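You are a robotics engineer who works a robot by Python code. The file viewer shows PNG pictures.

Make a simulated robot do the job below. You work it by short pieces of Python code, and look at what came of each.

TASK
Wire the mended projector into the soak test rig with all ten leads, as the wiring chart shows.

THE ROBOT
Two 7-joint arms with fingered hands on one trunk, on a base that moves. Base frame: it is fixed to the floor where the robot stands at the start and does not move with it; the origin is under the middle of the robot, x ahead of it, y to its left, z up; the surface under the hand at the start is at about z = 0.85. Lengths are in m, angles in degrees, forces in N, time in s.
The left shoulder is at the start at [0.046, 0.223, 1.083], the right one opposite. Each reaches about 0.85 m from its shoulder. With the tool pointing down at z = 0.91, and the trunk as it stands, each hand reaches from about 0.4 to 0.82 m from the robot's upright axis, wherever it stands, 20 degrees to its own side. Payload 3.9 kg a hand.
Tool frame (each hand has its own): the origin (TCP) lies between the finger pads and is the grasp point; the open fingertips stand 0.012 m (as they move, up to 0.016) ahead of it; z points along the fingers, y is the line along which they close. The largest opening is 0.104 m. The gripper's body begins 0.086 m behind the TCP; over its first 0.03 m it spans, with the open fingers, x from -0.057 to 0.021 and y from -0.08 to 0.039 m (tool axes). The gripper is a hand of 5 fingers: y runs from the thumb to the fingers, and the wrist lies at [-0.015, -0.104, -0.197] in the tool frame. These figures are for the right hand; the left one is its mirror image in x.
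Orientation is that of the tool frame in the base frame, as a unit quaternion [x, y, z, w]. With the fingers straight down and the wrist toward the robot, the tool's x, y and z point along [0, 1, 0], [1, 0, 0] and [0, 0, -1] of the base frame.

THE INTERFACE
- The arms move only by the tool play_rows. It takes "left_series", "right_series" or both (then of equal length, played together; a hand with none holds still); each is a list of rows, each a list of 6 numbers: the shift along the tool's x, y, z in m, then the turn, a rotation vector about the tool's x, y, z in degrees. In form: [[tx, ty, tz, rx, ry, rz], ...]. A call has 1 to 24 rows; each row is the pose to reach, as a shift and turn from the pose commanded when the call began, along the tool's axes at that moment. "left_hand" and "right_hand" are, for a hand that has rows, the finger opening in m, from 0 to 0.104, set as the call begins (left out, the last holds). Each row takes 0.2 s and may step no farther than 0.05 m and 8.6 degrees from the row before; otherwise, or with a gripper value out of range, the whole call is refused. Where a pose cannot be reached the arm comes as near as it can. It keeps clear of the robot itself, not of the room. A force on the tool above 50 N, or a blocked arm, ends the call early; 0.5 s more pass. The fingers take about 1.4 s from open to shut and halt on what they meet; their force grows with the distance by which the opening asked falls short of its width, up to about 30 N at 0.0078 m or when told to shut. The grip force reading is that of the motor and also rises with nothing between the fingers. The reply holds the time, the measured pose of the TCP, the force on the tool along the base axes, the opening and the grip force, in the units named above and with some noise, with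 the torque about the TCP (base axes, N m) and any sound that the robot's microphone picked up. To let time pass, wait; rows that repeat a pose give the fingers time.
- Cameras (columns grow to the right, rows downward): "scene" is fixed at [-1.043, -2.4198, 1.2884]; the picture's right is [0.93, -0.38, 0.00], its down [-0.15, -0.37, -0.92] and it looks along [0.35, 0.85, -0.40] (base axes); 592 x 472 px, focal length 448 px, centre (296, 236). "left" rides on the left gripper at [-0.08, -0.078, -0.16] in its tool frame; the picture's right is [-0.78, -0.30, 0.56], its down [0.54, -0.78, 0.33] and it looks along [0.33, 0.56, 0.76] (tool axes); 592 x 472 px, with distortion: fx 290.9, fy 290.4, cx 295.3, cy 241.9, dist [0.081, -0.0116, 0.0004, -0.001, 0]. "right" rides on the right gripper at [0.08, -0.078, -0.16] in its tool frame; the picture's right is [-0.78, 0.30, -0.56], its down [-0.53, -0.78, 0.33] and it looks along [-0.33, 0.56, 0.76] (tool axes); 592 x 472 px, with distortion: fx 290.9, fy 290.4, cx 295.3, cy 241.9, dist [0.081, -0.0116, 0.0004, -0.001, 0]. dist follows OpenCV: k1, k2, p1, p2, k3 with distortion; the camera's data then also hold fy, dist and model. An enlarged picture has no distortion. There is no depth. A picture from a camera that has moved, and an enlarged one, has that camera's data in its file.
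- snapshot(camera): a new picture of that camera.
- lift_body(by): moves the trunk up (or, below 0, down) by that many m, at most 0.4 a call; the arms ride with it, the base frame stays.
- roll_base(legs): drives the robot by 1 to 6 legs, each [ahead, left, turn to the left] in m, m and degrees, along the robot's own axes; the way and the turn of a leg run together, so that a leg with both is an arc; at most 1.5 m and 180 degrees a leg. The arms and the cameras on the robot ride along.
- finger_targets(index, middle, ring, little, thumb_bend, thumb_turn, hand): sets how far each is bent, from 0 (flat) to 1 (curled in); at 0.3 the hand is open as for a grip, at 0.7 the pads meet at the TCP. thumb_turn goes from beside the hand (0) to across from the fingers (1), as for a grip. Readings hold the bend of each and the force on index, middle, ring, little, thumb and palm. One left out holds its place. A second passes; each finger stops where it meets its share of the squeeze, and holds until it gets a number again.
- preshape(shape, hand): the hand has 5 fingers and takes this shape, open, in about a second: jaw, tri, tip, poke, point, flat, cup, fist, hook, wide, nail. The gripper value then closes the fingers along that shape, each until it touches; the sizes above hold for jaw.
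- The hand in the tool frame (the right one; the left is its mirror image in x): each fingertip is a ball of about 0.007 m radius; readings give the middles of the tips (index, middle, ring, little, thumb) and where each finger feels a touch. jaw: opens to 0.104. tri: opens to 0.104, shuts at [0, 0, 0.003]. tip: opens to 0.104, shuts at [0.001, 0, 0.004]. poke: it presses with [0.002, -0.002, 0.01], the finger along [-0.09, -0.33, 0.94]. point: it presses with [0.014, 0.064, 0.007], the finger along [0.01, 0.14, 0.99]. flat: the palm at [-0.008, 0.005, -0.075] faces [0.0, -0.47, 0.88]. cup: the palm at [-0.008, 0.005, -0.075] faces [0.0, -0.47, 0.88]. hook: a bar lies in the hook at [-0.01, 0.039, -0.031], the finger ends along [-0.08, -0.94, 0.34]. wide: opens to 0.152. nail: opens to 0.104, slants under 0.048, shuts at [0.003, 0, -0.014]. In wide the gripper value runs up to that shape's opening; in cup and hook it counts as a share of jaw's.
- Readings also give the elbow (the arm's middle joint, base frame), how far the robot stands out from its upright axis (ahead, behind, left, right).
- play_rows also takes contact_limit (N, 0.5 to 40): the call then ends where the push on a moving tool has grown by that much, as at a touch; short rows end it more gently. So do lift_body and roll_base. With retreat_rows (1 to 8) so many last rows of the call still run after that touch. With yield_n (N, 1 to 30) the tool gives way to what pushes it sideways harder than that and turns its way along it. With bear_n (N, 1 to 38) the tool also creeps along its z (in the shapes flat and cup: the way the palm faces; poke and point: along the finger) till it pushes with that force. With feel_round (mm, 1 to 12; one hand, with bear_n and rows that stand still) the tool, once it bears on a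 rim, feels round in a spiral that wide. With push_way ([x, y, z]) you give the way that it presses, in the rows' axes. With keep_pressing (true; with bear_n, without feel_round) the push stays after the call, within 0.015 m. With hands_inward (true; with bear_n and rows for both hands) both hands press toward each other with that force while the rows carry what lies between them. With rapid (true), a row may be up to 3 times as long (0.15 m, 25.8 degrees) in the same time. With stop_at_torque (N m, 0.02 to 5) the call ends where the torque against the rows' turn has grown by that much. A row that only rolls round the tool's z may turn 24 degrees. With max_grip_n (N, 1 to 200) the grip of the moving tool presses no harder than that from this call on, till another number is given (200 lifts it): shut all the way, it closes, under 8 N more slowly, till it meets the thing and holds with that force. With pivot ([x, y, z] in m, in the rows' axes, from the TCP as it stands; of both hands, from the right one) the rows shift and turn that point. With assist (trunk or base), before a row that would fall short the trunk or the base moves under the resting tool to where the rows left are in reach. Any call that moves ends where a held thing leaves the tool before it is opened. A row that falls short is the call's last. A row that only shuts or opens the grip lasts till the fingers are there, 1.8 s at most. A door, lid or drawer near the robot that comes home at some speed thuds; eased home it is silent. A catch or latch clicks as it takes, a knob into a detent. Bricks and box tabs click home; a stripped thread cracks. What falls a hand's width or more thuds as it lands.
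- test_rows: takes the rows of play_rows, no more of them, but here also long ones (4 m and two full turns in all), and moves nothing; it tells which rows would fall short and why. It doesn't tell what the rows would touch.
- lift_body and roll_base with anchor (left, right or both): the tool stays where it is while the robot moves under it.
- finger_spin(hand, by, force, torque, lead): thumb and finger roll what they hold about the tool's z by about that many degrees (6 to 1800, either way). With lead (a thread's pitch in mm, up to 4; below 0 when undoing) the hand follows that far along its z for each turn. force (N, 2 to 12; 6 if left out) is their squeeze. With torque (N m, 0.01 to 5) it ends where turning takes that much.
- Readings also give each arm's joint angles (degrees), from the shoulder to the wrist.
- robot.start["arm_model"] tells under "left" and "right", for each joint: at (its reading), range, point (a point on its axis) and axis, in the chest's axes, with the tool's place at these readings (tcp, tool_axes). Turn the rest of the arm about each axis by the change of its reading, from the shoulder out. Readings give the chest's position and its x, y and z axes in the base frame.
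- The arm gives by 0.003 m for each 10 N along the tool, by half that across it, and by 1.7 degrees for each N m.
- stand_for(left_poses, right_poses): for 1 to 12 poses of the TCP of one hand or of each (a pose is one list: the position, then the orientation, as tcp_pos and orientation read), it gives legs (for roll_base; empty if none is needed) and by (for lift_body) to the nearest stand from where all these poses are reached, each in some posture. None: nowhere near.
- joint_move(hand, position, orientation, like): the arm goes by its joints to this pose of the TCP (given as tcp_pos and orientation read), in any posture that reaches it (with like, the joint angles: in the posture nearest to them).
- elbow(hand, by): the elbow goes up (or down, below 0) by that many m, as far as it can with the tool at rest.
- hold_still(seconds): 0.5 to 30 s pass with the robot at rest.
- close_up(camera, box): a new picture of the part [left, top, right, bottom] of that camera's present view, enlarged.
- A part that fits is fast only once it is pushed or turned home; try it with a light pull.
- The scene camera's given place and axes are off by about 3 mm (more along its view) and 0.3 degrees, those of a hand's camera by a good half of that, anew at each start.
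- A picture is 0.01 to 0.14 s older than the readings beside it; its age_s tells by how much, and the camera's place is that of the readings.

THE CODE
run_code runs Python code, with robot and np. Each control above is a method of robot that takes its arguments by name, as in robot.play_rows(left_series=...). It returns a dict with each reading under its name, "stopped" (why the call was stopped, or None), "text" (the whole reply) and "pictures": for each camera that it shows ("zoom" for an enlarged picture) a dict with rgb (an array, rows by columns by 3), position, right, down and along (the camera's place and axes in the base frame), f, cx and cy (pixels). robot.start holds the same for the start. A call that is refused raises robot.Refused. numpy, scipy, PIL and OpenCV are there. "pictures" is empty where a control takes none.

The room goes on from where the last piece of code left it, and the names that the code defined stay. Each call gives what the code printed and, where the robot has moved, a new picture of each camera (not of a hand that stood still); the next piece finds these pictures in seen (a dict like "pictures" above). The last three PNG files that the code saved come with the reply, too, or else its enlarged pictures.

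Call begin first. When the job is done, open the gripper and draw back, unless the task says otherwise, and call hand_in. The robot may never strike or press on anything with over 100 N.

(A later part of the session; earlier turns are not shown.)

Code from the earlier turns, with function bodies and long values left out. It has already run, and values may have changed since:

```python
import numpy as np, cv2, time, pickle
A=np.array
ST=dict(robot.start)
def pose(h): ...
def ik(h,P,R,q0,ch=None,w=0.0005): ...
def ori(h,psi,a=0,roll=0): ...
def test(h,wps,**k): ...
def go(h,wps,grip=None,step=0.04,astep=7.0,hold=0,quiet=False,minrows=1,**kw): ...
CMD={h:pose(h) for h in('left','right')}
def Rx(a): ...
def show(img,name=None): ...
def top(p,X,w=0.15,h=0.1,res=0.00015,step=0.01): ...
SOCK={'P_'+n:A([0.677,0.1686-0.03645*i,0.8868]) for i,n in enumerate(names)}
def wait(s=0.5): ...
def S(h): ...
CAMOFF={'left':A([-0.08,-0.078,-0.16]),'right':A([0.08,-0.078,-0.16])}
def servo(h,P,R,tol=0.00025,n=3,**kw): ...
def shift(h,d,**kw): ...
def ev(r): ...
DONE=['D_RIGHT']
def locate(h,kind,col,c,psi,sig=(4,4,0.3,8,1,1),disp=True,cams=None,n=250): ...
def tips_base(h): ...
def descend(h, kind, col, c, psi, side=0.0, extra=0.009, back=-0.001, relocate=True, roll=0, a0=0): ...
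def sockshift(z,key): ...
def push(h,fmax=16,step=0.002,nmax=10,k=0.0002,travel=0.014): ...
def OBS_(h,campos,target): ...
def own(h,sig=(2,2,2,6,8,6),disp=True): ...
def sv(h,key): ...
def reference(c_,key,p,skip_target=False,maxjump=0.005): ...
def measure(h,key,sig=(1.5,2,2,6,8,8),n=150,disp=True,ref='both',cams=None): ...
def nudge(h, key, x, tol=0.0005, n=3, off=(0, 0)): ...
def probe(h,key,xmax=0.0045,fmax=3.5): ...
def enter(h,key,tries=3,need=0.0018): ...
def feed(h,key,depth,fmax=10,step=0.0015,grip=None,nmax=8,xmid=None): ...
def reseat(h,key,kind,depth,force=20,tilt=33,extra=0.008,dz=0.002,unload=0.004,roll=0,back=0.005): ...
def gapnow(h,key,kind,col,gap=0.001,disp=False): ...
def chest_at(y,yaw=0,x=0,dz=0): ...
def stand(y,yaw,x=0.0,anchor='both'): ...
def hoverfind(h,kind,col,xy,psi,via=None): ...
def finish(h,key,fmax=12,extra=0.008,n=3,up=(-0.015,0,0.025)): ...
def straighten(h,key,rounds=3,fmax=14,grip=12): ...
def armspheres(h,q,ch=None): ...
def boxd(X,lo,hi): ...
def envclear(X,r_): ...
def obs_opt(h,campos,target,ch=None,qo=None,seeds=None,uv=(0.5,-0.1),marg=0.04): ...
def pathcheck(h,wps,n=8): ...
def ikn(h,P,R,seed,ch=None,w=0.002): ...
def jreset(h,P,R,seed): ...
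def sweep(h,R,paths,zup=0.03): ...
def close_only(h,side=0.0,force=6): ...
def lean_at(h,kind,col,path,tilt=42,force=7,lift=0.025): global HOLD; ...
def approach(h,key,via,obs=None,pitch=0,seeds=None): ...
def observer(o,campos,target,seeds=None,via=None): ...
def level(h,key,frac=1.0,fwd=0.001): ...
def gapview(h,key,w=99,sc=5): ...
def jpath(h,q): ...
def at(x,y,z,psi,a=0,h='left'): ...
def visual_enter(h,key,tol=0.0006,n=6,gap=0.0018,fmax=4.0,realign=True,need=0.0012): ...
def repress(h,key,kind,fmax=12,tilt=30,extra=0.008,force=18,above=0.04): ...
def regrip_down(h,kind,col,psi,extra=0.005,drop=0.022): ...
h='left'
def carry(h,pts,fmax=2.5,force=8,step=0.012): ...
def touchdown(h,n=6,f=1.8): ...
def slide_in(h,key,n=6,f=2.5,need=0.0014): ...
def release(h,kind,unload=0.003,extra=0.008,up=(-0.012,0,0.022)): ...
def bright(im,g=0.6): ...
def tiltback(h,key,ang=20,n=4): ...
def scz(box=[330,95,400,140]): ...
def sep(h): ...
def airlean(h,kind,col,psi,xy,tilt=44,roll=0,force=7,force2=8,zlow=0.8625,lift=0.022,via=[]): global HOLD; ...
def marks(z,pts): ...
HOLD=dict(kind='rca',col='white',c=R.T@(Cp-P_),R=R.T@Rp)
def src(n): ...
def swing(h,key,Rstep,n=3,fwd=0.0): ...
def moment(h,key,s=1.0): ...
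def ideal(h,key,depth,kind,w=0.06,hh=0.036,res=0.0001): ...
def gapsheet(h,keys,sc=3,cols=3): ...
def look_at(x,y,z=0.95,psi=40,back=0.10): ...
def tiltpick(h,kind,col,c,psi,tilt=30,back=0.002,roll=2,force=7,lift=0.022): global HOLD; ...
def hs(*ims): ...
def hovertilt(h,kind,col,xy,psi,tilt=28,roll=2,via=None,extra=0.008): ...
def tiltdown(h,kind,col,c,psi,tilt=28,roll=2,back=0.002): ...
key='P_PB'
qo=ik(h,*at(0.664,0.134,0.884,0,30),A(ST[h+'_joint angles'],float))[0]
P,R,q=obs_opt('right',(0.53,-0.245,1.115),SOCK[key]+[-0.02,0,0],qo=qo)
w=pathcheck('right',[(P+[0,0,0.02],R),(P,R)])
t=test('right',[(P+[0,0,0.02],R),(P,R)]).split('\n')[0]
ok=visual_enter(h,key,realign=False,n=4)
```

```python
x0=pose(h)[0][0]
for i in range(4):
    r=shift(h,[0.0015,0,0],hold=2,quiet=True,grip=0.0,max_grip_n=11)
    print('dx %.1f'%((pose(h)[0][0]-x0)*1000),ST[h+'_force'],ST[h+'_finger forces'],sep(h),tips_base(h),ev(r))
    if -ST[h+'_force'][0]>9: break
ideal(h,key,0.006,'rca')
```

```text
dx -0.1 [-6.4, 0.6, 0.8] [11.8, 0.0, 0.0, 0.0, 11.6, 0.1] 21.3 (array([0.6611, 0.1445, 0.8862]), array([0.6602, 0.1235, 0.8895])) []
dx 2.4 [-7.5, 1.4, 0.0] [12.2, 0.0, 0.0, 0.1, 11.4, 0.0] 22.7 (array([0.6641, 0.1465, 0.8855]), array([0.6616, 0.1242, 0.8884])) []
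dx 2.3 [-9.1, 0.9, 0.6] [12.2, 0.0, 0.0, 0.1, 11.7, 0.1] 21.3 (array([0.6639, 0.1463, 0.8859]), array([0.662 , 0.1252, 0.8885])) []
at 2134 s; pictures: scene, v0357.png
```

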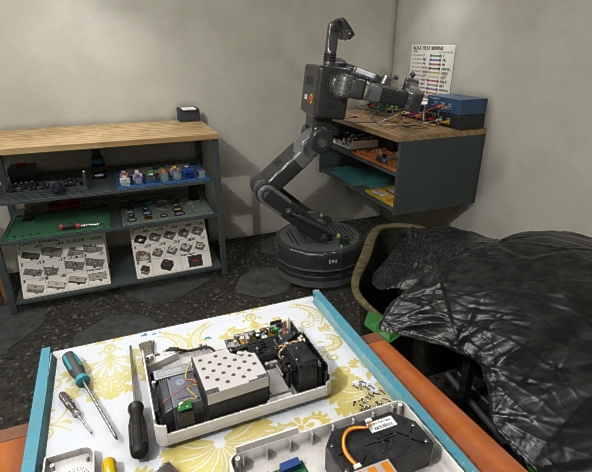

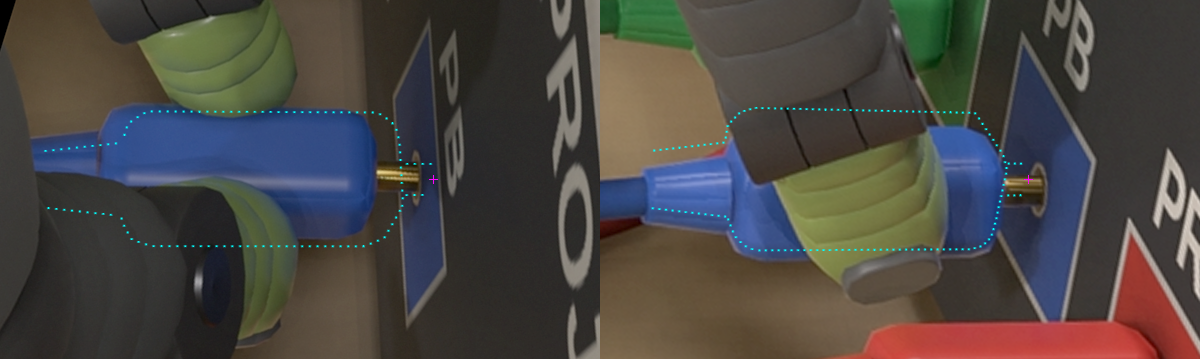

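```python
shift(h,[0.001,-0.0004,0],hold=2,quiet=True); print(ST[h+'_force'])
reseat(h,key,'rca',0.0055,force=16,tilt=33,unload=0.005,back=0.004,dz=0.001,extra=0.006)
print(sep(h),tips_base(h))
ideal(h,key,0.0055,'rca')
```

```text
[-10.5, 1.4, 1.8]
regrip err [-0.6 -1.   0.4] F [-0.4, 0.4, -0.2]
  F [0.6, -0.2, 0.4] ff [16.0, 0.0, 0.0, 0.0, 15.0, 0.1] gap 0.006
21.5 (array([0.6607, 0.1441, 0.8844]), array([0.6608, 0.1227, 0.886 ]))
at 2142 s; pictures: scene, left, v0358.png
```

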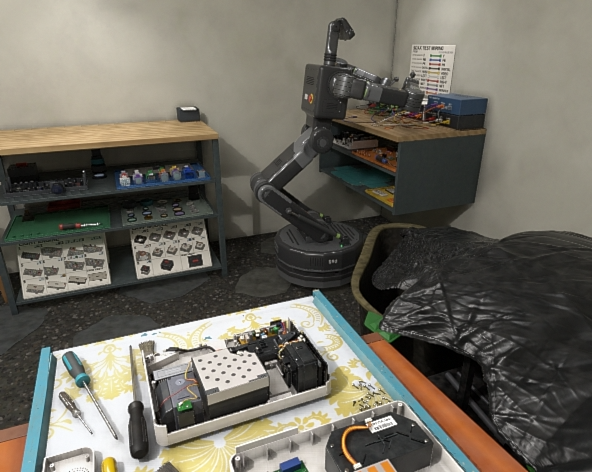

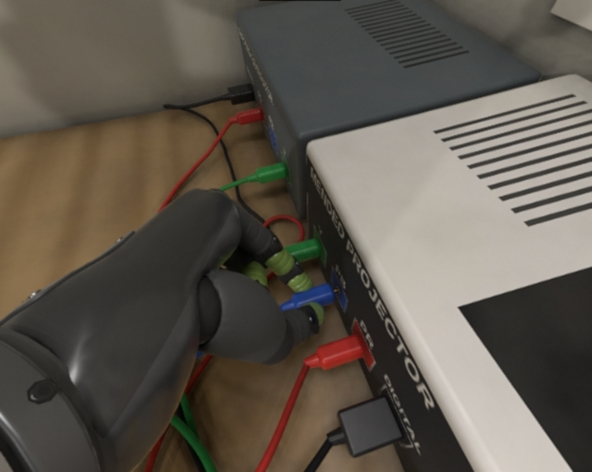

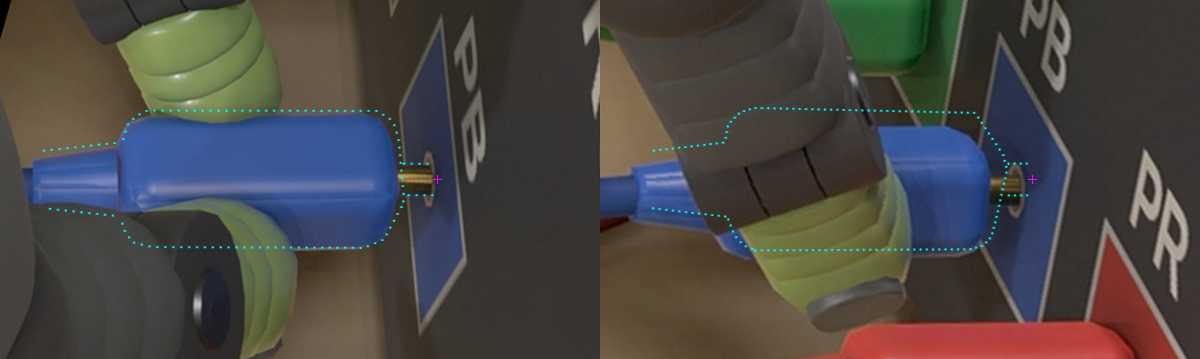

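```python
push(h,fmax=13.5,step=0.0015,nmax=12)
print(sep(h)); ideal(h,key,0.0098,'rca')
```

```text
dx 2.1 mid [0.6622 0.1349 0.8854] F [-3.7  0.8  0.8] ff 16.2 [] 
dx 1.7 mid [0.6615 0.1356 0.8845] F [-6.3  1.1 -0.3] ff 16.6 [] 
dx 2.0 mid [0.6618 0.1355 0.8848] F [-8.6  1.2  0.7] ff 16.4 [] 
dx 3.2 mid [0.6644 0.1359 0.8857] F [-7.6  2.1  1.3] ff 16.7 [] 
dx 5.3 mid [0.6665 0.1357 0.8863] F [-9.5  2.9  0.7] ff 16.7 [] 
dx 5.5 mid [0.6667 0.1358 0.8862] F [-12.7   1.3   0.4] ff 16.3 [] 
dx 5.3 mid [0.6668 0.1358 0.8856] F [-16.4   0.    0.7] ff 15.4 [] 
21.7
at 2148 s; pictures: scene, left, v0359.png
```

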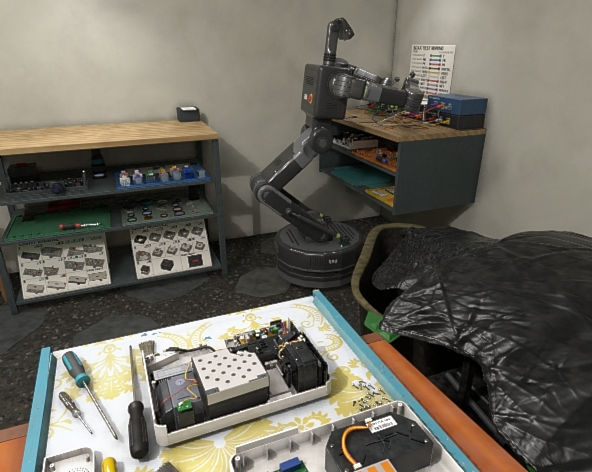

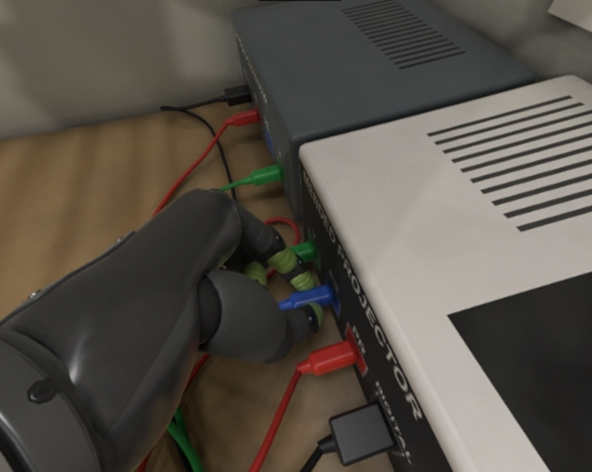

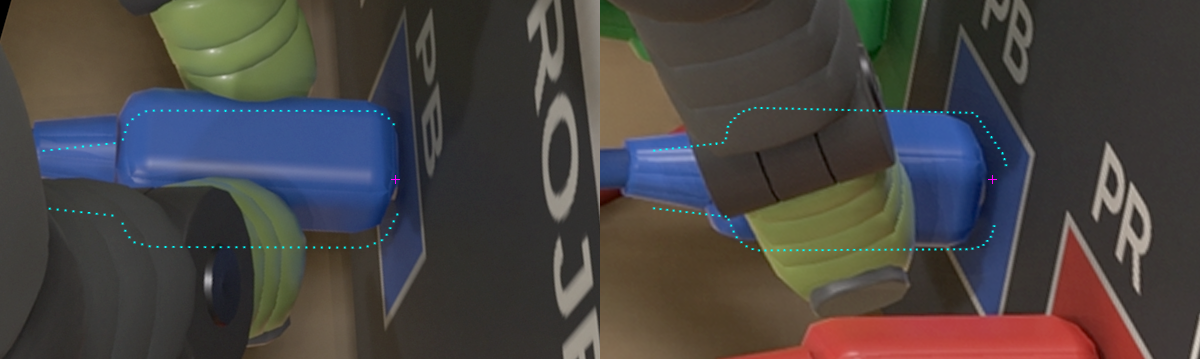

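```python
shift(h,[-0.001,-0.001,-0.0007],hold=2,quiet=True); print(ST[h+'_force'],tips_base(h))
shift(h,[0.0005,-0.0004,-0.0003],hold=2,quiet=True); print(ST[h+'_force'],tips_base(h))
release(h,'rca',unload=0.007,extra=0.006,up=(-0.012,0,0.025))
wp=[(A([0.652,SOCK[key][1]+0.025,0.935]),ori(h,0,21))]; t=test(h,wp).split('\n')[0]; print(t); assert 'every' in t
go(h,[(CMD[h][0]*[1,1,0]+[0,0,0.93],CMD[h][1])]+wp,step=0.01,astep=4,hold=1); wait()
gapsheet(h,['P_DIGITAL','P_PR','P_PB','P_Y','G_Y','G_PR'])
```

```text
[-13.7, 0.6, -0.2] (array([0.6674, 0.1447, 0.8857]), array([0.666 , 0.1234, 0.8851]))
[-14.5, 0.8, -0.3] (array([0.6674, 0.1442, 0.8855]), array([0.6659, 0.1232, 0.8858]))
F before opening [-7.1, 1.3, -0.4]
every row is in reach
left P=[0.6504 0.1567 0.9372] F=[-0.6, 0.8, -0.4] gap=0.0195 gf=0.1 q=[118.3, 53.5, -120.1, 84.3, -117.2, 87.8, -43.8]
cam [0.6663 0.0825 1.1119]
at 2155 s; pictures: scene, left, v0360.png
```

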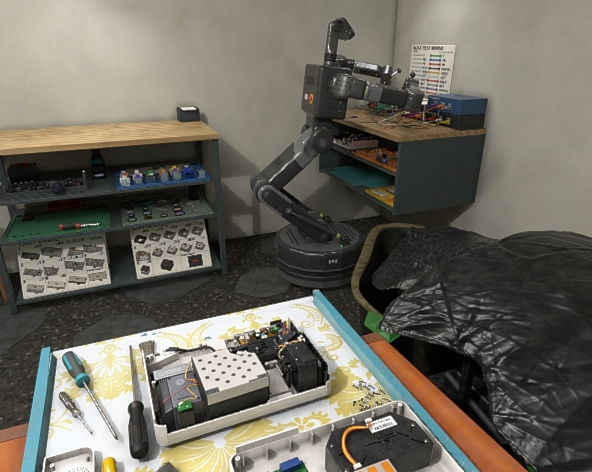

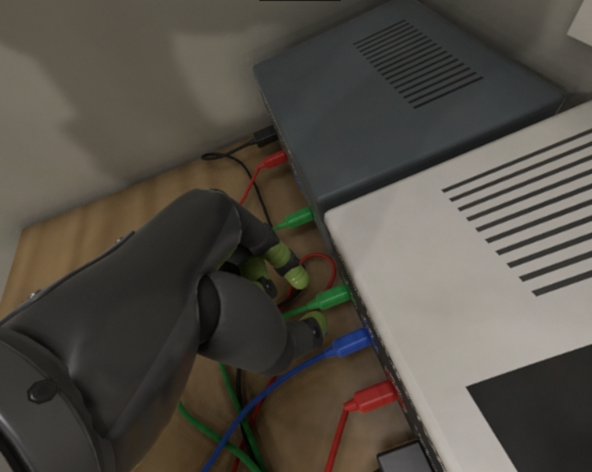

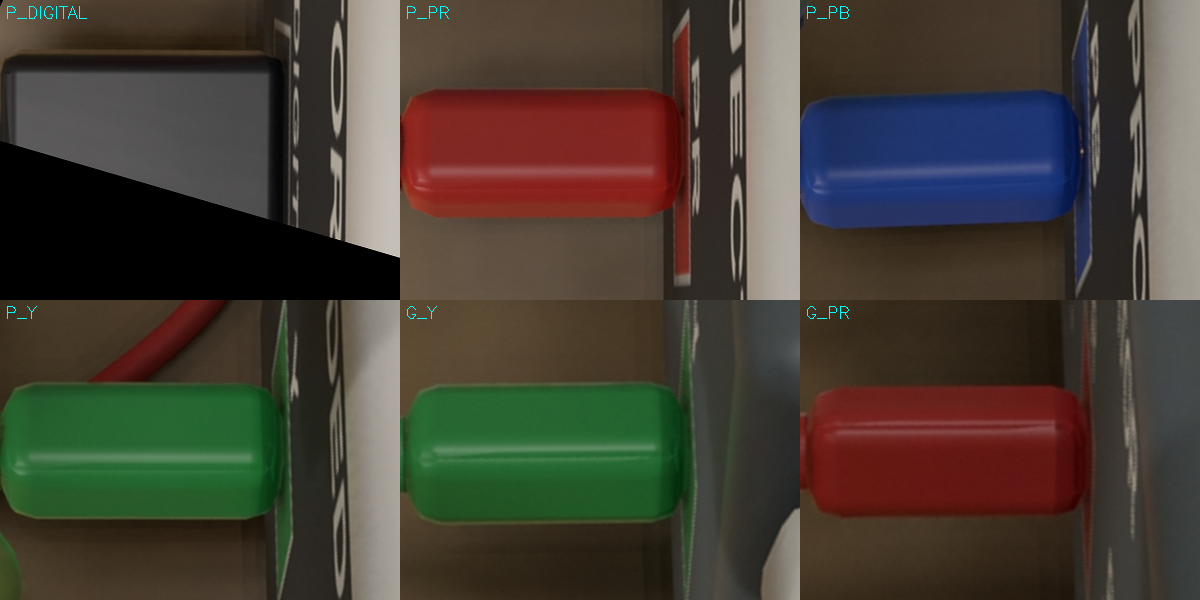

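```python
def camat(h,cx,y,z=0.94,tilt=19):
    R=ori(h,0,tilt); P=A([cx-(R@CAMOFF[h])[0],y,z]); t=test(h,[(P,R)]).split('\n')[0]; assert 'every' in t,t
    go(h,[(P,R)],step=0.02,astep=4,hold=1,quiet=True); servo(h,P,R,tol=0.002,n=1); wait(); print(P)
camat(h,0.680,0.16,tilt=17)
gapsheet(h,['P_PR','P_PB','P_Y'])
```

```text
servo err mm [ 0.12 -1.4   0.3 ] F [-0.3, -0.1, -0.3]
[0.6503 0.16   0.94  ]
cam [0.6789 0.0837 1.1126]
at 2157 s; pictures: scene, left, v0361.png
```

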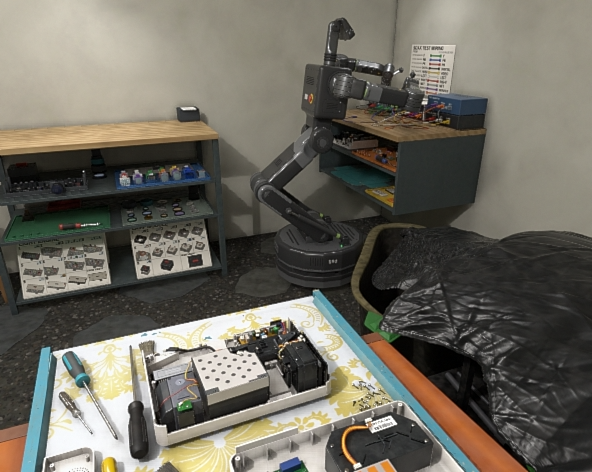

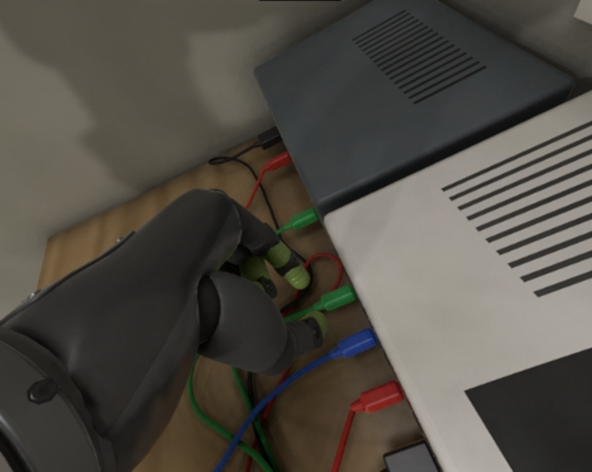

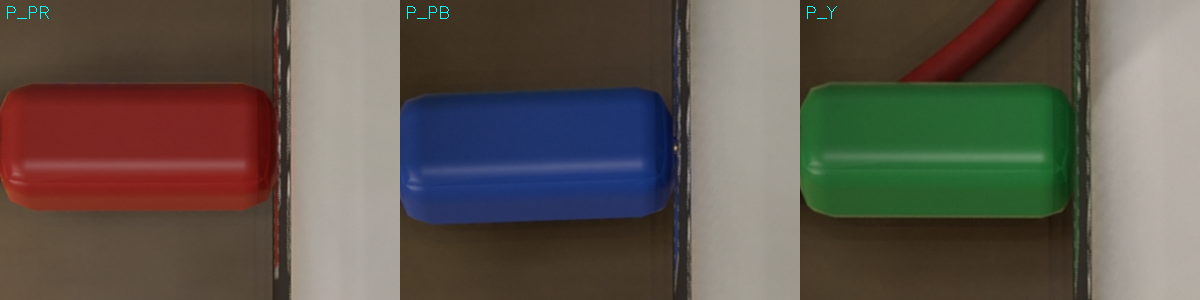

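```python
DONE.append('P_PB')
P,R,q=obs_opt('right',(0.50,-0.36,1.13),(0.5,0.1,0.88)); w=pathcheck('right',[(P,R)]); t=test('right',[(P,R)]).split('\n')[0]
if 'every' in t and w[0]>0.01: go('right',[(P,R)],step=0.03,astep=6)
wp=[(A([0.60,0.15,0.98]),ori(h,0,17)),at(0.45,0.05,0.98,35,5),at(0.385,-0.02,0.96,45,5)]
t=test(h,wp).split('\n')[0]; print(t); w=pathcheck(h,wp); assert 'every' in t and w[1]>0.01
go(h,wp,step=0.03,astep=6,hold=1); wait()
pl=S('left'); show(top(pl,[0.41,0.04,0.855],0.30,0.26,0.0003,0.02))
```

```text
q [ 82.  35. -71. 101. -78.  55. -90.] cam [ 0.5  -0.36  1.13] img [ 0.5  -0.04] clear 0.051 other 0.269 tcp [ 0.4552 -0.2469  0.9774]
path: env 0.035 other 0.194 ikerr 0.0 end q [ 82.  35. -71. 101. -78.  55. -90.]
right P=[ 0.4563 -0.2483  0.9752] F=[-0.5, 0.2, -0.5] gap=0.0219 gf=0.0 q=[81.3, 35.3, -70.9, 101.4, -78.3, 55.8, -90.4]
every row is in reach
path: env -0.021 other 0.136 ikerr 0.0 end q [ 134.   39. -126.  113.  -56.  107.   26.]
left P=[ 0.381  -0.0209  0.9619] F=[-0.4, 0.8, -0.3] gap=0.0195 gf=0.0 q=[133.0, 40.1, -124.1, 114.4, -56.1, 107.5, 27.2]
at 2162 s; pictures: scene, right, left, v0362.png
```

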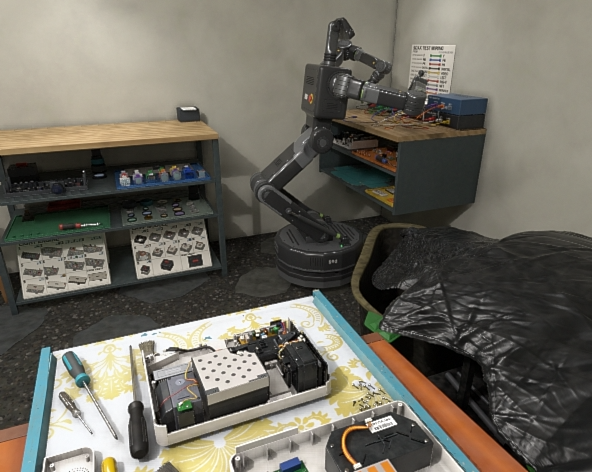

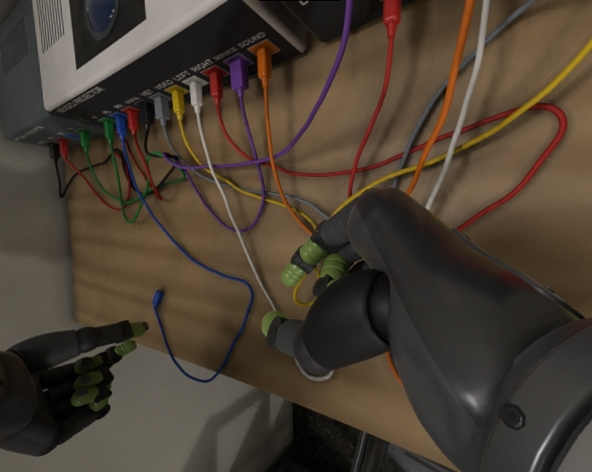

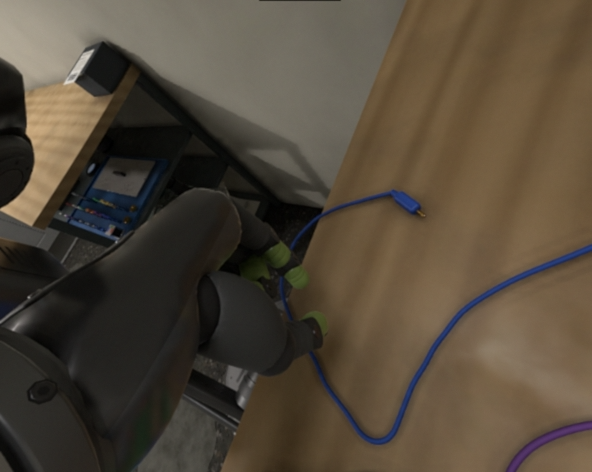

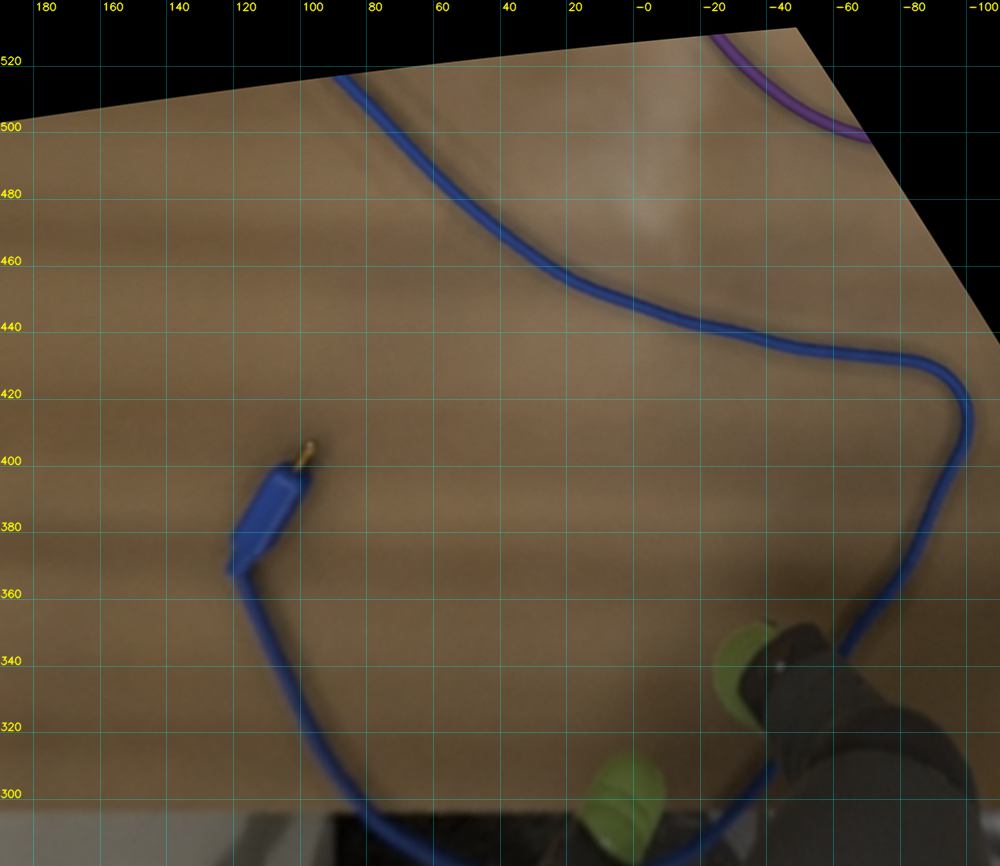

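```python
for a in (30,0):
    wp=[at(0.388,0.109,0.93,10,a/2),at(0.388,0.109,0.89,-30,a),at(0.388,0.109,0.86,-30,a)]
    print(a,test(h,wp).split('\n')[0][:250]); pathcheck(h,wp)
```

```text
30 left hand would fall short: row 2, 3 (row 2: joint 4 at its end (1 is at the shoulder); short by 0.03 m and 32.0 degrees; the last pose is in reach with the trunk moved by 0.1 m; with assist the robot looks for a place from which the rows are in reac
path: env -0.041 other 0.143 ikerr 26.7 end q [ 157.  127. -146.  143. -142.   92.  -83.]
0 every row is in reach
path: env -0.037 other 0.144 ikerr 0.0 end q [ 136.   78. -141.  140. -124.   99.  -52.]
at 2162 s; pictures: scene
```

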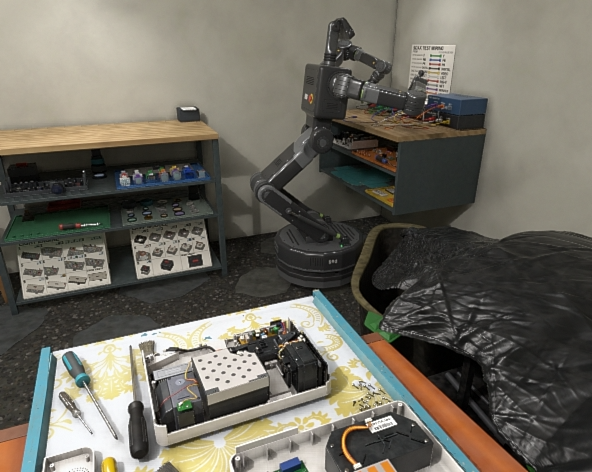

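```python
stand(-0.235,4); print(ST['left_joint angles'],ST['right_joint angles'])
wp=[at(0.388,0.109,0.93,10,0),at(0.388,0.109,0.89,-30,0),at(0.388,0.109,0.86,-30,0)]
print(test(h,wp).split('\n')[0][:250]); pathcheck(h,wp)
c,psi=hoverfind(h,'rca','blue',(0.388,0.109),-30,via=[at(0.388,0.08,0.95,15,0)]); print(ST[h+'_elbow'])
```

```text
base None [0.0056, -0.2334, 3.6] [0.516, 0.408, 0.42, 0.548]
elbows [0.2856, 0.1288, 1.2472] [0.2785, -0.6958, 1.0416]
[127.5, 25.6, -118.2, 104.3, -57.7, 108.0, 20.5] [78.6, 53.2, -68.8, 113.5, -80.7, 51.9, -83.0]
every row is in reach
path: env -0.037 other 0.144 ikerr 0.0 end q [ 127.   57. -134.  131. -119.   89.  -49.]
left P=[0.3853 0.111  0.8924] F=[-0.4, 0.9, 0.6] gap=0.0211 gf=0.1 q=[129.6, 60.6, -128.6, 132.9, -115.0, 94.1, -54.1]
plug at [0.3905 0.1058 0.8569] [-30.3  -0.5  -0. ] 51.5
[0.1663, 0.2774, 1.1783]
at 2169 s; pictures: scene, left, v0363.png
```

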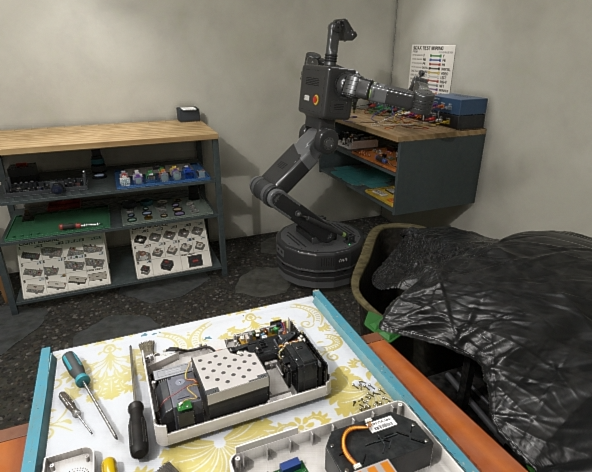

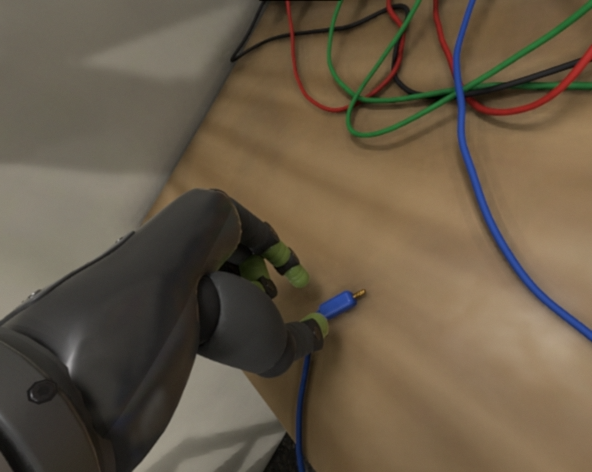

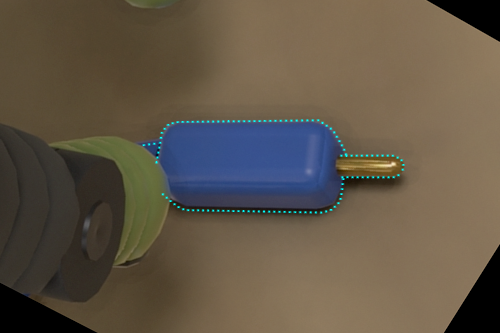

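```python
c,psi,ok=descend(h,'rca','blue',c,psi,back=0.002,roll=2,extra=0.007); print(ok)
if ok:
    touchdown(h); close_only(h,force=7); print('sep',sep(h))
    if sep(h)>20:
        ok=carry(h,[(0.41,0.15,0.883,0),(0.44,0.215,0.878,35),(0.44,0.215,0.868,35)],force=7); print(sep(h))
        if ok:
            r=shift(h,[0,0,-0.012],step=0.003,contact_limit=2.0,quiet=True); print(bool(r['stopped']),tips_base(h))
            shift(h,[0,0,0.0005],grip=0.020,hold=3,quiet=True); shift(h,[0,0,0.025],step=0.01,hold=1,quiet=True); wait()
            c,psi=locate(h,'rca','blue',(0.441,0.216),35,sig=(4,4,0.3,10,1,1),n=200)
```

```text
plug at [0.3896 0.1054 0.857 ] [-30.5  -0.    0. ] 47.5
down: index z 0.8590 thumb z 0.8596 [None, None, None, None, [-0.0032, -0.0201, 0.012]] xy err [ 0.3669 -1.6159]
True
touchdown (array([0.3957, 0.123 , 0.8587]), array([0.3796, 0.0938, 0.8593])) [0.0, 0.2, 2.5] [0.0, 0.1, 0.1, 0.0, 2.5, 0.0]
tips tool [-0.0017  0.0088  0.0039] [ 0.0003 -0.0141  0.0023] base [0.3929 0.1134 0.8593] [0.3795 0.0947 0.8602]
touch [[-0.0006, 0.0048, 0.0037], None, None, None, [-0.0013, -0.0121, 0.0076]] ff [3.9, 0.1, 0.0, 0.0, 9.1, 0.1] gap 0.0077 F [-1.5, -0.7, 4.2]
tips tool [-0.0017  0.0088  0.0039] [-0.0001 -0.0134  0.0032] base [0.3954 0.1148 0.8823] [0.3827 0.0965 0.8823]
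touch [[0.0001, 0.0052, 0.0029], None, None, None, [-0.0005, -0.0066, 0.0034]] ff [7.4, 0.1, 0.0, 0.1, 7.3, 0.0] gap 0.0055 F [-0.1, 0.0, 0.1]
sep 22.3
(0.41, 0.15, 0.883, 0) [1.3, 0.7, 0.1] 7.4 0.0055 [121.4, 55.9, -123.7, 116.6, -105.5, 102.6, -37.2]
(0.44, 0.215, 0.878, 35) [0.8, 0.2, 0.0] 7.4 0.0055 [115.7, 52.2, -121.4, 90.8, -93.7, 108.0, -25.5]
(0.44, 0.215, 0.868, 35) [0.4, 0.0, -0.3] 7.3 0.0055 [114.5, 52.1, -121.5, 90.7, -94.2, 106.9, -25.0]
22.3
True (array([0.4344, 0.2229, 0.859 ]), array([0.4457, 0.2038, 0.8597]))
plug at [0.441  0.2141 0.857 ] [30.  -0.1 -0. ] 35.2
at 2187 s; pictures: scene, left, v0364.png
```

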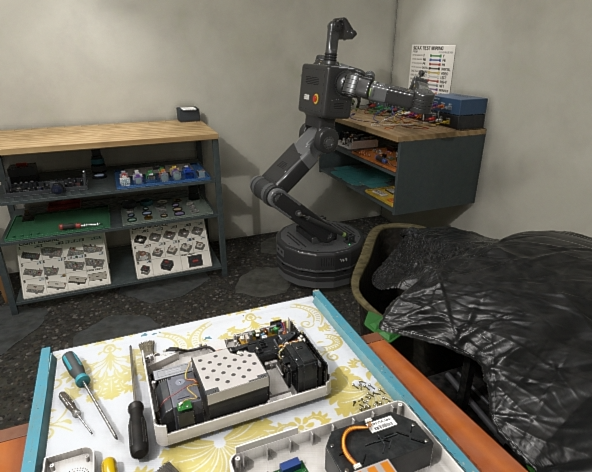

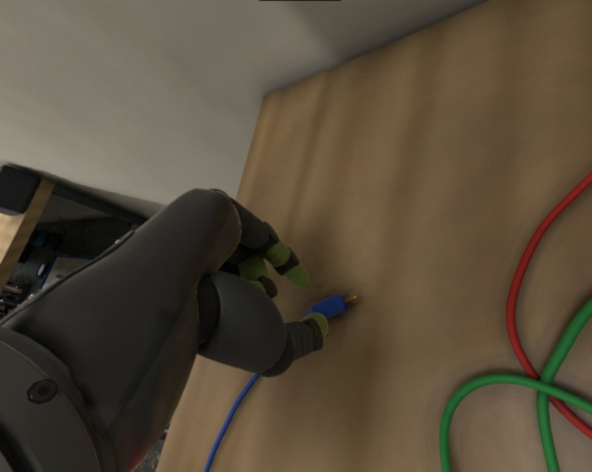

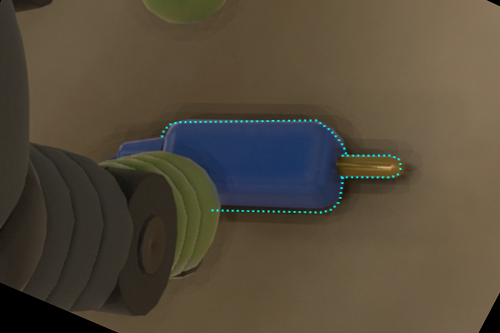

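```python
key='G_PB'
wp=[at(0.441,0.214,0.885,30,15),at(0.441,0.214,0.885,30,30),at(0.441,0.214,0.86,30,30),at(0.50,0.27,0.93,15,30),at(0.60,0.305,0.93,0,30),at(0.668,0.307,0.884,0,32)]
print(test(h,wp).split('\n')[0][:250]); pathcheck(h,wp)
q=A(ST[h+'_joint angles'],float)
for P,R in wp:
    q,e=ik(h,P,R,q); X,r_=armspheres(h,q); print(q.round(0),round(e,1),'max y+r %.3f'%(X[:,1]+r_).max())
```

```text
every row is in reach
path: env -0.044 other 0.241 ikerr 0.0 end q [ 107.   44. -123.   61. -120.   57.  -49.]
[ 118.   56. -123.  104. -106.  104.  -14.] 0.0 max y+r 0.327
[ 117.   58. -125.  114. -118.  104.    1.] 0.0 max y+r 0.334
[ 114.   57. -126.  113. -120.  102.    3.] 0.0 max y+r 0.332
[ 123.   64. -125.  105. -126.   91.  -27.] 0.0 max y+r 0.350
[ 118.   56. -124.   81. -124.   68.  -48.] 0.0 max y+r 0.360
[ 106.   45. -122.   61. -121.   58.  -49.] 0.0 max y+r 0.362
at 2187 s; pictures: scene
```

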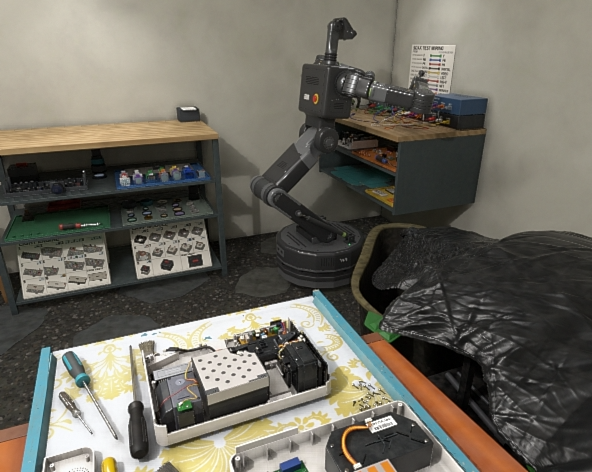

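```python
c,psi=hovertilt(h,'rca','blue',c,psi,tilt=30,extra=0.007)
c,psi,ok=tiltdown(h,'rca','blue',c,psi,tilt=30,back=0.003)
if ok:
    tiltpick(h,'rca','blue',c,psi,tilt=30,back=0.003,force=8); wait(); own(h)
```

```text
left P=[0.4392 0.2139 0.8887] F=[0.8, -0.2, -0.4] gap=0.0169 gf=0.1 q=[118.0, 56.6, -126.7, 114.4, -117.6, 105.2, 1.7]
plug at [0.4407 0.2129 0.8569] [30.  -0.2  0.1] 37.7
servo err mm [-1.4  -0.61 -2.08] F [-0.3, 0.1, -0.3]
False (array([0.4275, 0.227 , 0.8611]), array([0.4449, 0.1963, 0.8606]))
plug at [0.4399 0.2125 0.857 ] [29.2  0.   0.2] 50.6
pinch in plug frame [-3.8  1.2  3.8]
servo err mm [-0.68 -0.99  0.55] F [0.2, 0.8, 1.1]
touchdown (array([0.4298, 0.226 , 0.8601]), array([0.447 , 0.196 , 0.8602])) [-0.5, 0.1, 2.5] [0.0, 0.0, 0.1, 0.1, 2.4, 0.0]
closed 23.6 (array([0.4342, 0.2214, 0.8592]), array([0.4453, 0.2007, 0.8605])) [0.9, -1.2, -0.2] [3.3, 0.0, 0.0, 0.0, 4.3, 0.0]
lifted: sep 23.6 [4.0, 0.0, 0.1, 0.0, 4.1, 0.0]
in hand: pinch in plug frame mm [-5.1  1.9  4.1] ypr [24.7  2.6 13.2] rel tilt 27.2 58.9
at 2201 s; pictures: scene, left, v0365.png, v0366.png, v0367.png
```

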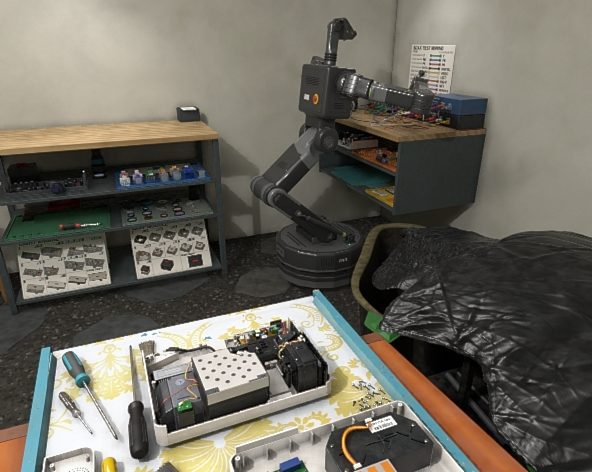

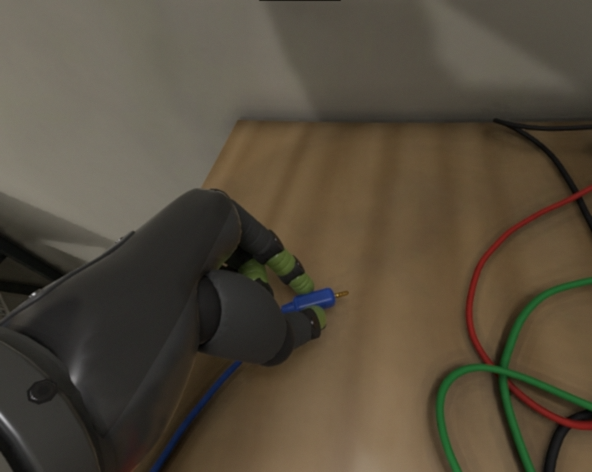

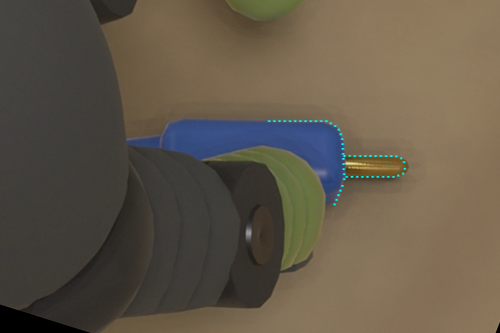

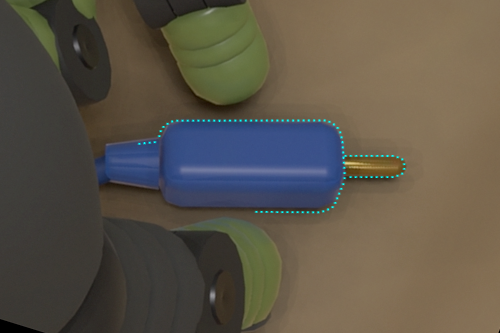

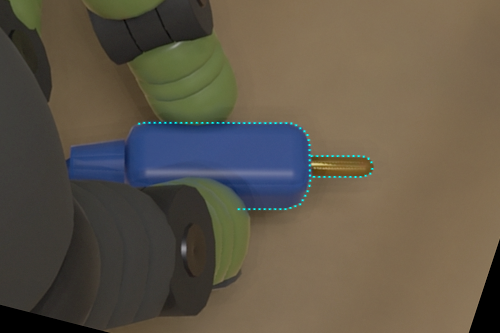

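```python
ok=carry(h,[(0.47,0.25,0.915,24,30),(0.54,0.295,0.935,10,30),(0.60,0.305,0.93,4,30)],force=8); print(sep(h))
qo=ik(h,*at(0.664,0.307,0.884,0,30),A(ST[h+'_joint angles'],float))[0]
P,R,q=obs_opt('right',(0.53,-0.08,1.10),SOCK[key]+[-0.02,0,0],qo=qo); X,r_=armspheres('right',q); i=np.argsort(X[:,2]-r_)[:3]; print(np.c_[X[i],r_[i]].round(3))
wpr=[(P+[0,0,0.02],R),(P,R)]; t=test('right',wpr).split('\n')[0]; print(t[:100]); w=pathcheck('right',wpr)
if ok and 'every' in t and w[0]>0.01 and w[1]>0.02:
    go('right',wpr,step=0.03,astep=6,hold=1); wait()
    own(h,disp=False); HOLD['R']=HOLD['R']@Rx(-7)
    approach(h,key,[(SOCK[key]+[-0.035,0,0.025],0)],obs=None,pitch=1); print(sep(h),ST[h+'_finger forces'],ST[h+'_joint angles'],np.degrees(np.arcsin(pose(h)[1][0,2])))
```

```text
(0.47, 0.25, 0.915, 24, 30) [-0.4, 0.0, 0.2] 4.3 0.0064 [121.4, 61.9, -126.1, 109.7, -122.6, 98.8, -13.2]
(0.54, 0.295, 0.935, 10, 30) [0.0, -0.2, -0.8] 4.3 0.0064 [122.0, 63.3, -123.7, 96.6, -126.7, 83.1, -36.2]
(0.6, 0.305, 0.93, 4, 30) [0.0, -0.1, -0.4] 3.9 0.0068 [116.7, 56.1, -121.7, 81.4, -124.1, 72.7, -45.3]
22.7
q [  82.    5.  -78.   80. -100.   44.  -67.] cam [ 0.5301 -0.0802  1.1002] img [ 0.43 -0.4 ] clear 0.025 other 0.114 tcp [0.481  0.04   0.9545]
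[[ 0.494 -0.012  0.95   0.05 ]
 [ 0.483  0.036  0.956  0.03 ]
 [ 0.489 -0.06   0.987  0.055]]
every row is in reach
path: env 0.025 other 0.111 ikerr 0.0 end q [  82.    5.  -78.   80. -100.   44.  -67.]
right P=[0.48   0.0417 0.9542] F=[0.5, 0.3, -0.3] gap=0.0219 gf=0.0 q=[82.3, 5.1, -77.9, 80.3, -100.8, 44.1, -66.9]
in hand: pinch in plug frame mm [-3.   0.8  3.1] ypr [ 1.9  4.2 12.4] rel tilt 25.8 60.1
left P=[0.6335 0.3116 0.8893] F=[0.0, 1.4, 0.4] gap=0.0068 gf=3.7 q=[108.5, 48.8, -119.0, 64.4, -114.5, 65.0, -55.1]
tips tool [-0.0008  0.0097  0.0036] [-0.0012 -0.013   0.003 ] base [0.6353 0.3211 0.8855] [0.6365 0.2986 0.8884]
touch [[-0.0015, 0.0046, 0.0041], None, None, None, [-0.0003, -0.0069, 0.0026]] ff [4.1, 0.1, 0.0, 0.0, 4.1, 0.0] gap 0.0068 F [0.0, 1.4, 0.4]
tip-sock [-18.94   2.86  -3.38] ypr [ 0.5 -3.5  1.3] score 84 moved [ 1.7 -0.3 -2.9] shifts [[1.8, -0.8, 0.2], [0.3, -1.4, -2.3]]
servo err mm [ 1.32 -0.14 -0.05] F [0.3, 0.9, -0.7]
tip-sock [-8.36  0.16  0.31] ypr [1.2 0.6 0.9] score 90 moved [-0.7 -0.2  0.6] shifts [[0.6, -0.2, 0.1], [0.4, -1.4, -2.4]]
22.7 [4.1, 0.1, 0.1, 0.0, 4.1, 0.0] [107.9, 49.7, -118.6, 66.2, -118.1, 61.5, -50.3] 30.962883513985894
at 2215 s; pictures: scene, right, left, v0368.png
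```

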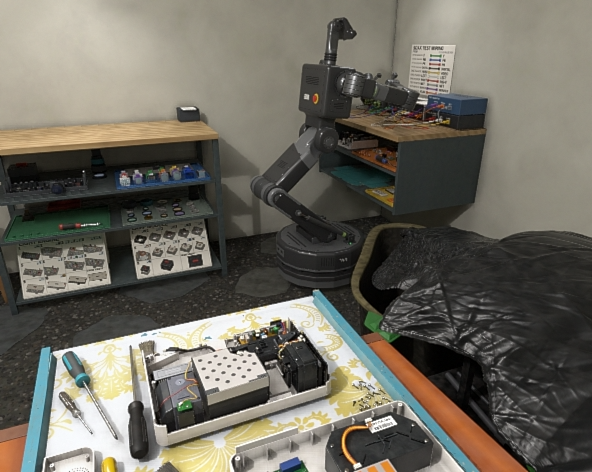

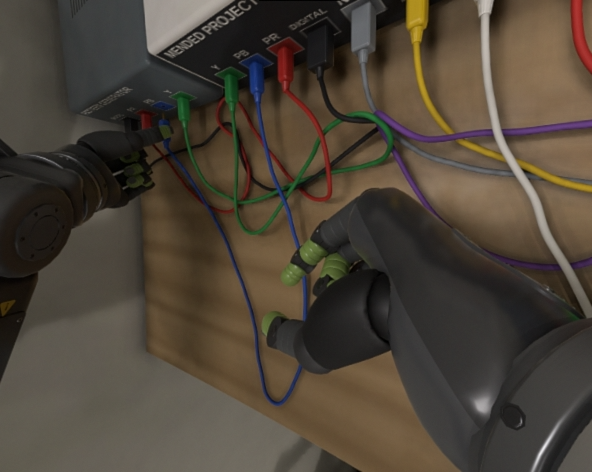

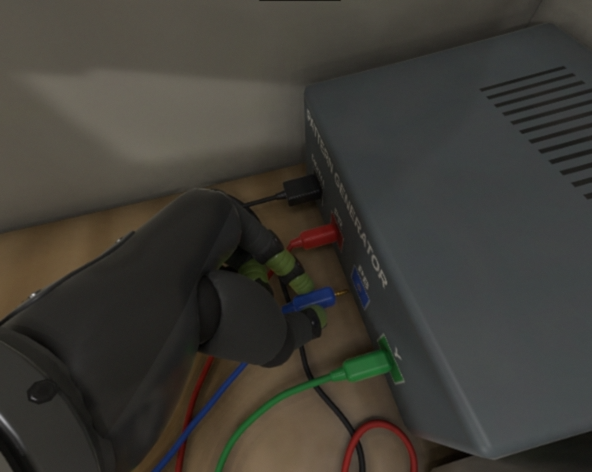

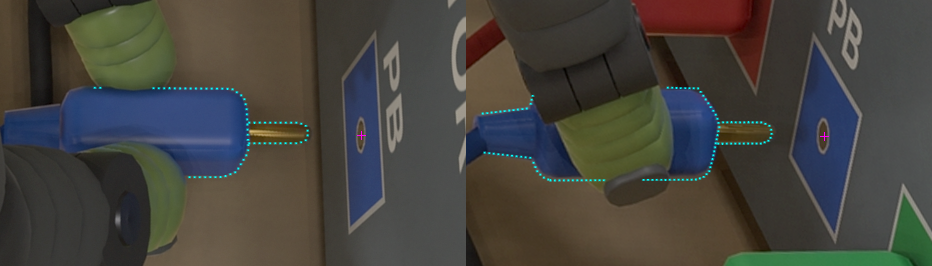

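```python
ok=visual_enter(h,key,realign=False,n=4); print(ok,sep(h),ST[h+'_finger forces'])
```

```text
tip-sock [-8.32  0.25  0.27] ypr [1.4 0.5 1. ] score 85 moved [ 0.  0. -0.] shifts [[0.6, -0.2, 0.1], [0.4, -1.4, -2.4]]
left keeps old shift
right keeps old shift
tip-sock [-2.04  0.29  0.44] ypr [ 2.3 -0.2  1.7] score 85 moved [-0.3  0.2  0.4] shifts [[0.6, -0.2, 0.1], [0.4, -1.4, -2.4]]
  probe [-0.7  0.6  1.3] F [ 0.  -0.4  0.4]
  probe [0.2 0.1 2. ] F [-0.7  0.1 -0.4]
  probe [ 2.5 -0.7  1.9] F [-2.3  0.5  1.3]
  probe [ 1.5 -0.1  1.3] F [-4.3  0.4  0. ]
left keeps old shift
right keeps old shift
tip-sock [ 1.48  1.42 -0.79] ypr [ 7.1 -4.8  1.2] score 66 moved [ 0.3 -0.4 -0.2] shifts [[0.6, -0.2, 0.1], [0.4, -1.4, -2.4]]
True 22.9 [8.2, 0.1, 0.0, 0.0, 8.2, 0.1]
at 2219 s; pictures: scene, left, v0369.png
```

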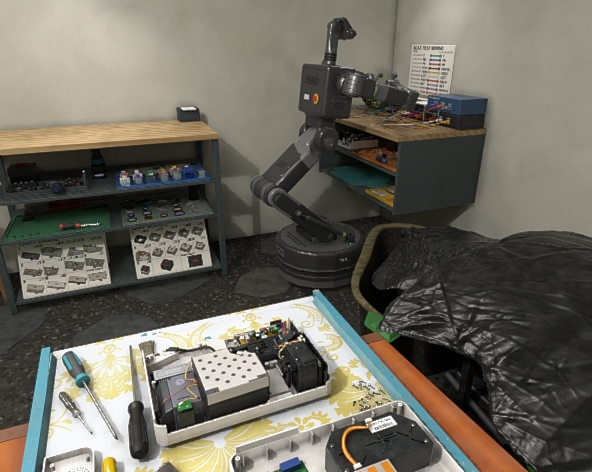

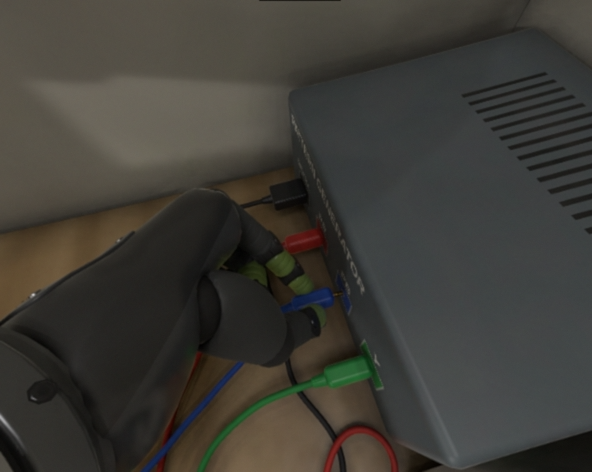

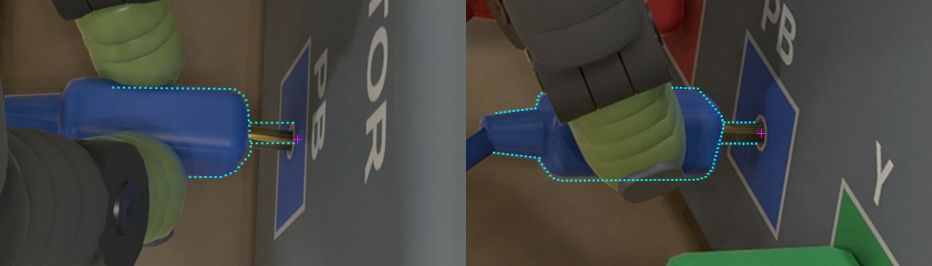

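```python
x0=pose(h)[0][0]
for i in range(2):
    r=shift(h,[0.0013,0,-0.0004],hold=2,quiet=True,grip=0.0,max_grip_n=11)
    print('dx %.1f'%((pose(h)[0][0]-x0)*1000),ST[h+'_force'],ST[h+'_finger forces'],sep(h),tips_base(h),ev(r))
    if -ST[h+'_force'][0]>8: break
ideal(h,key,0.003,'rca')
```

```text
dx 1.7 [-3.8, 1.7, 0.8] [10.8, 0.0, 0.0, 0.0, 10.6, 0.1] 22.9 (array([0.6593, 0.3197, 0.8853]), array([0.6592, 0.2971, 0.8891])) []
dx 3.0 [-5.4, 0.9, 0.4] [10.7, 0.0, 0.0, 0.0, 10.7, 0.1] 22.5 (array([0.6606, 0.3194, 0.8851]), array([0.6587, 0.2971, 0.8877])) []
at 2221 s; pictures: scene, v0370.png
```

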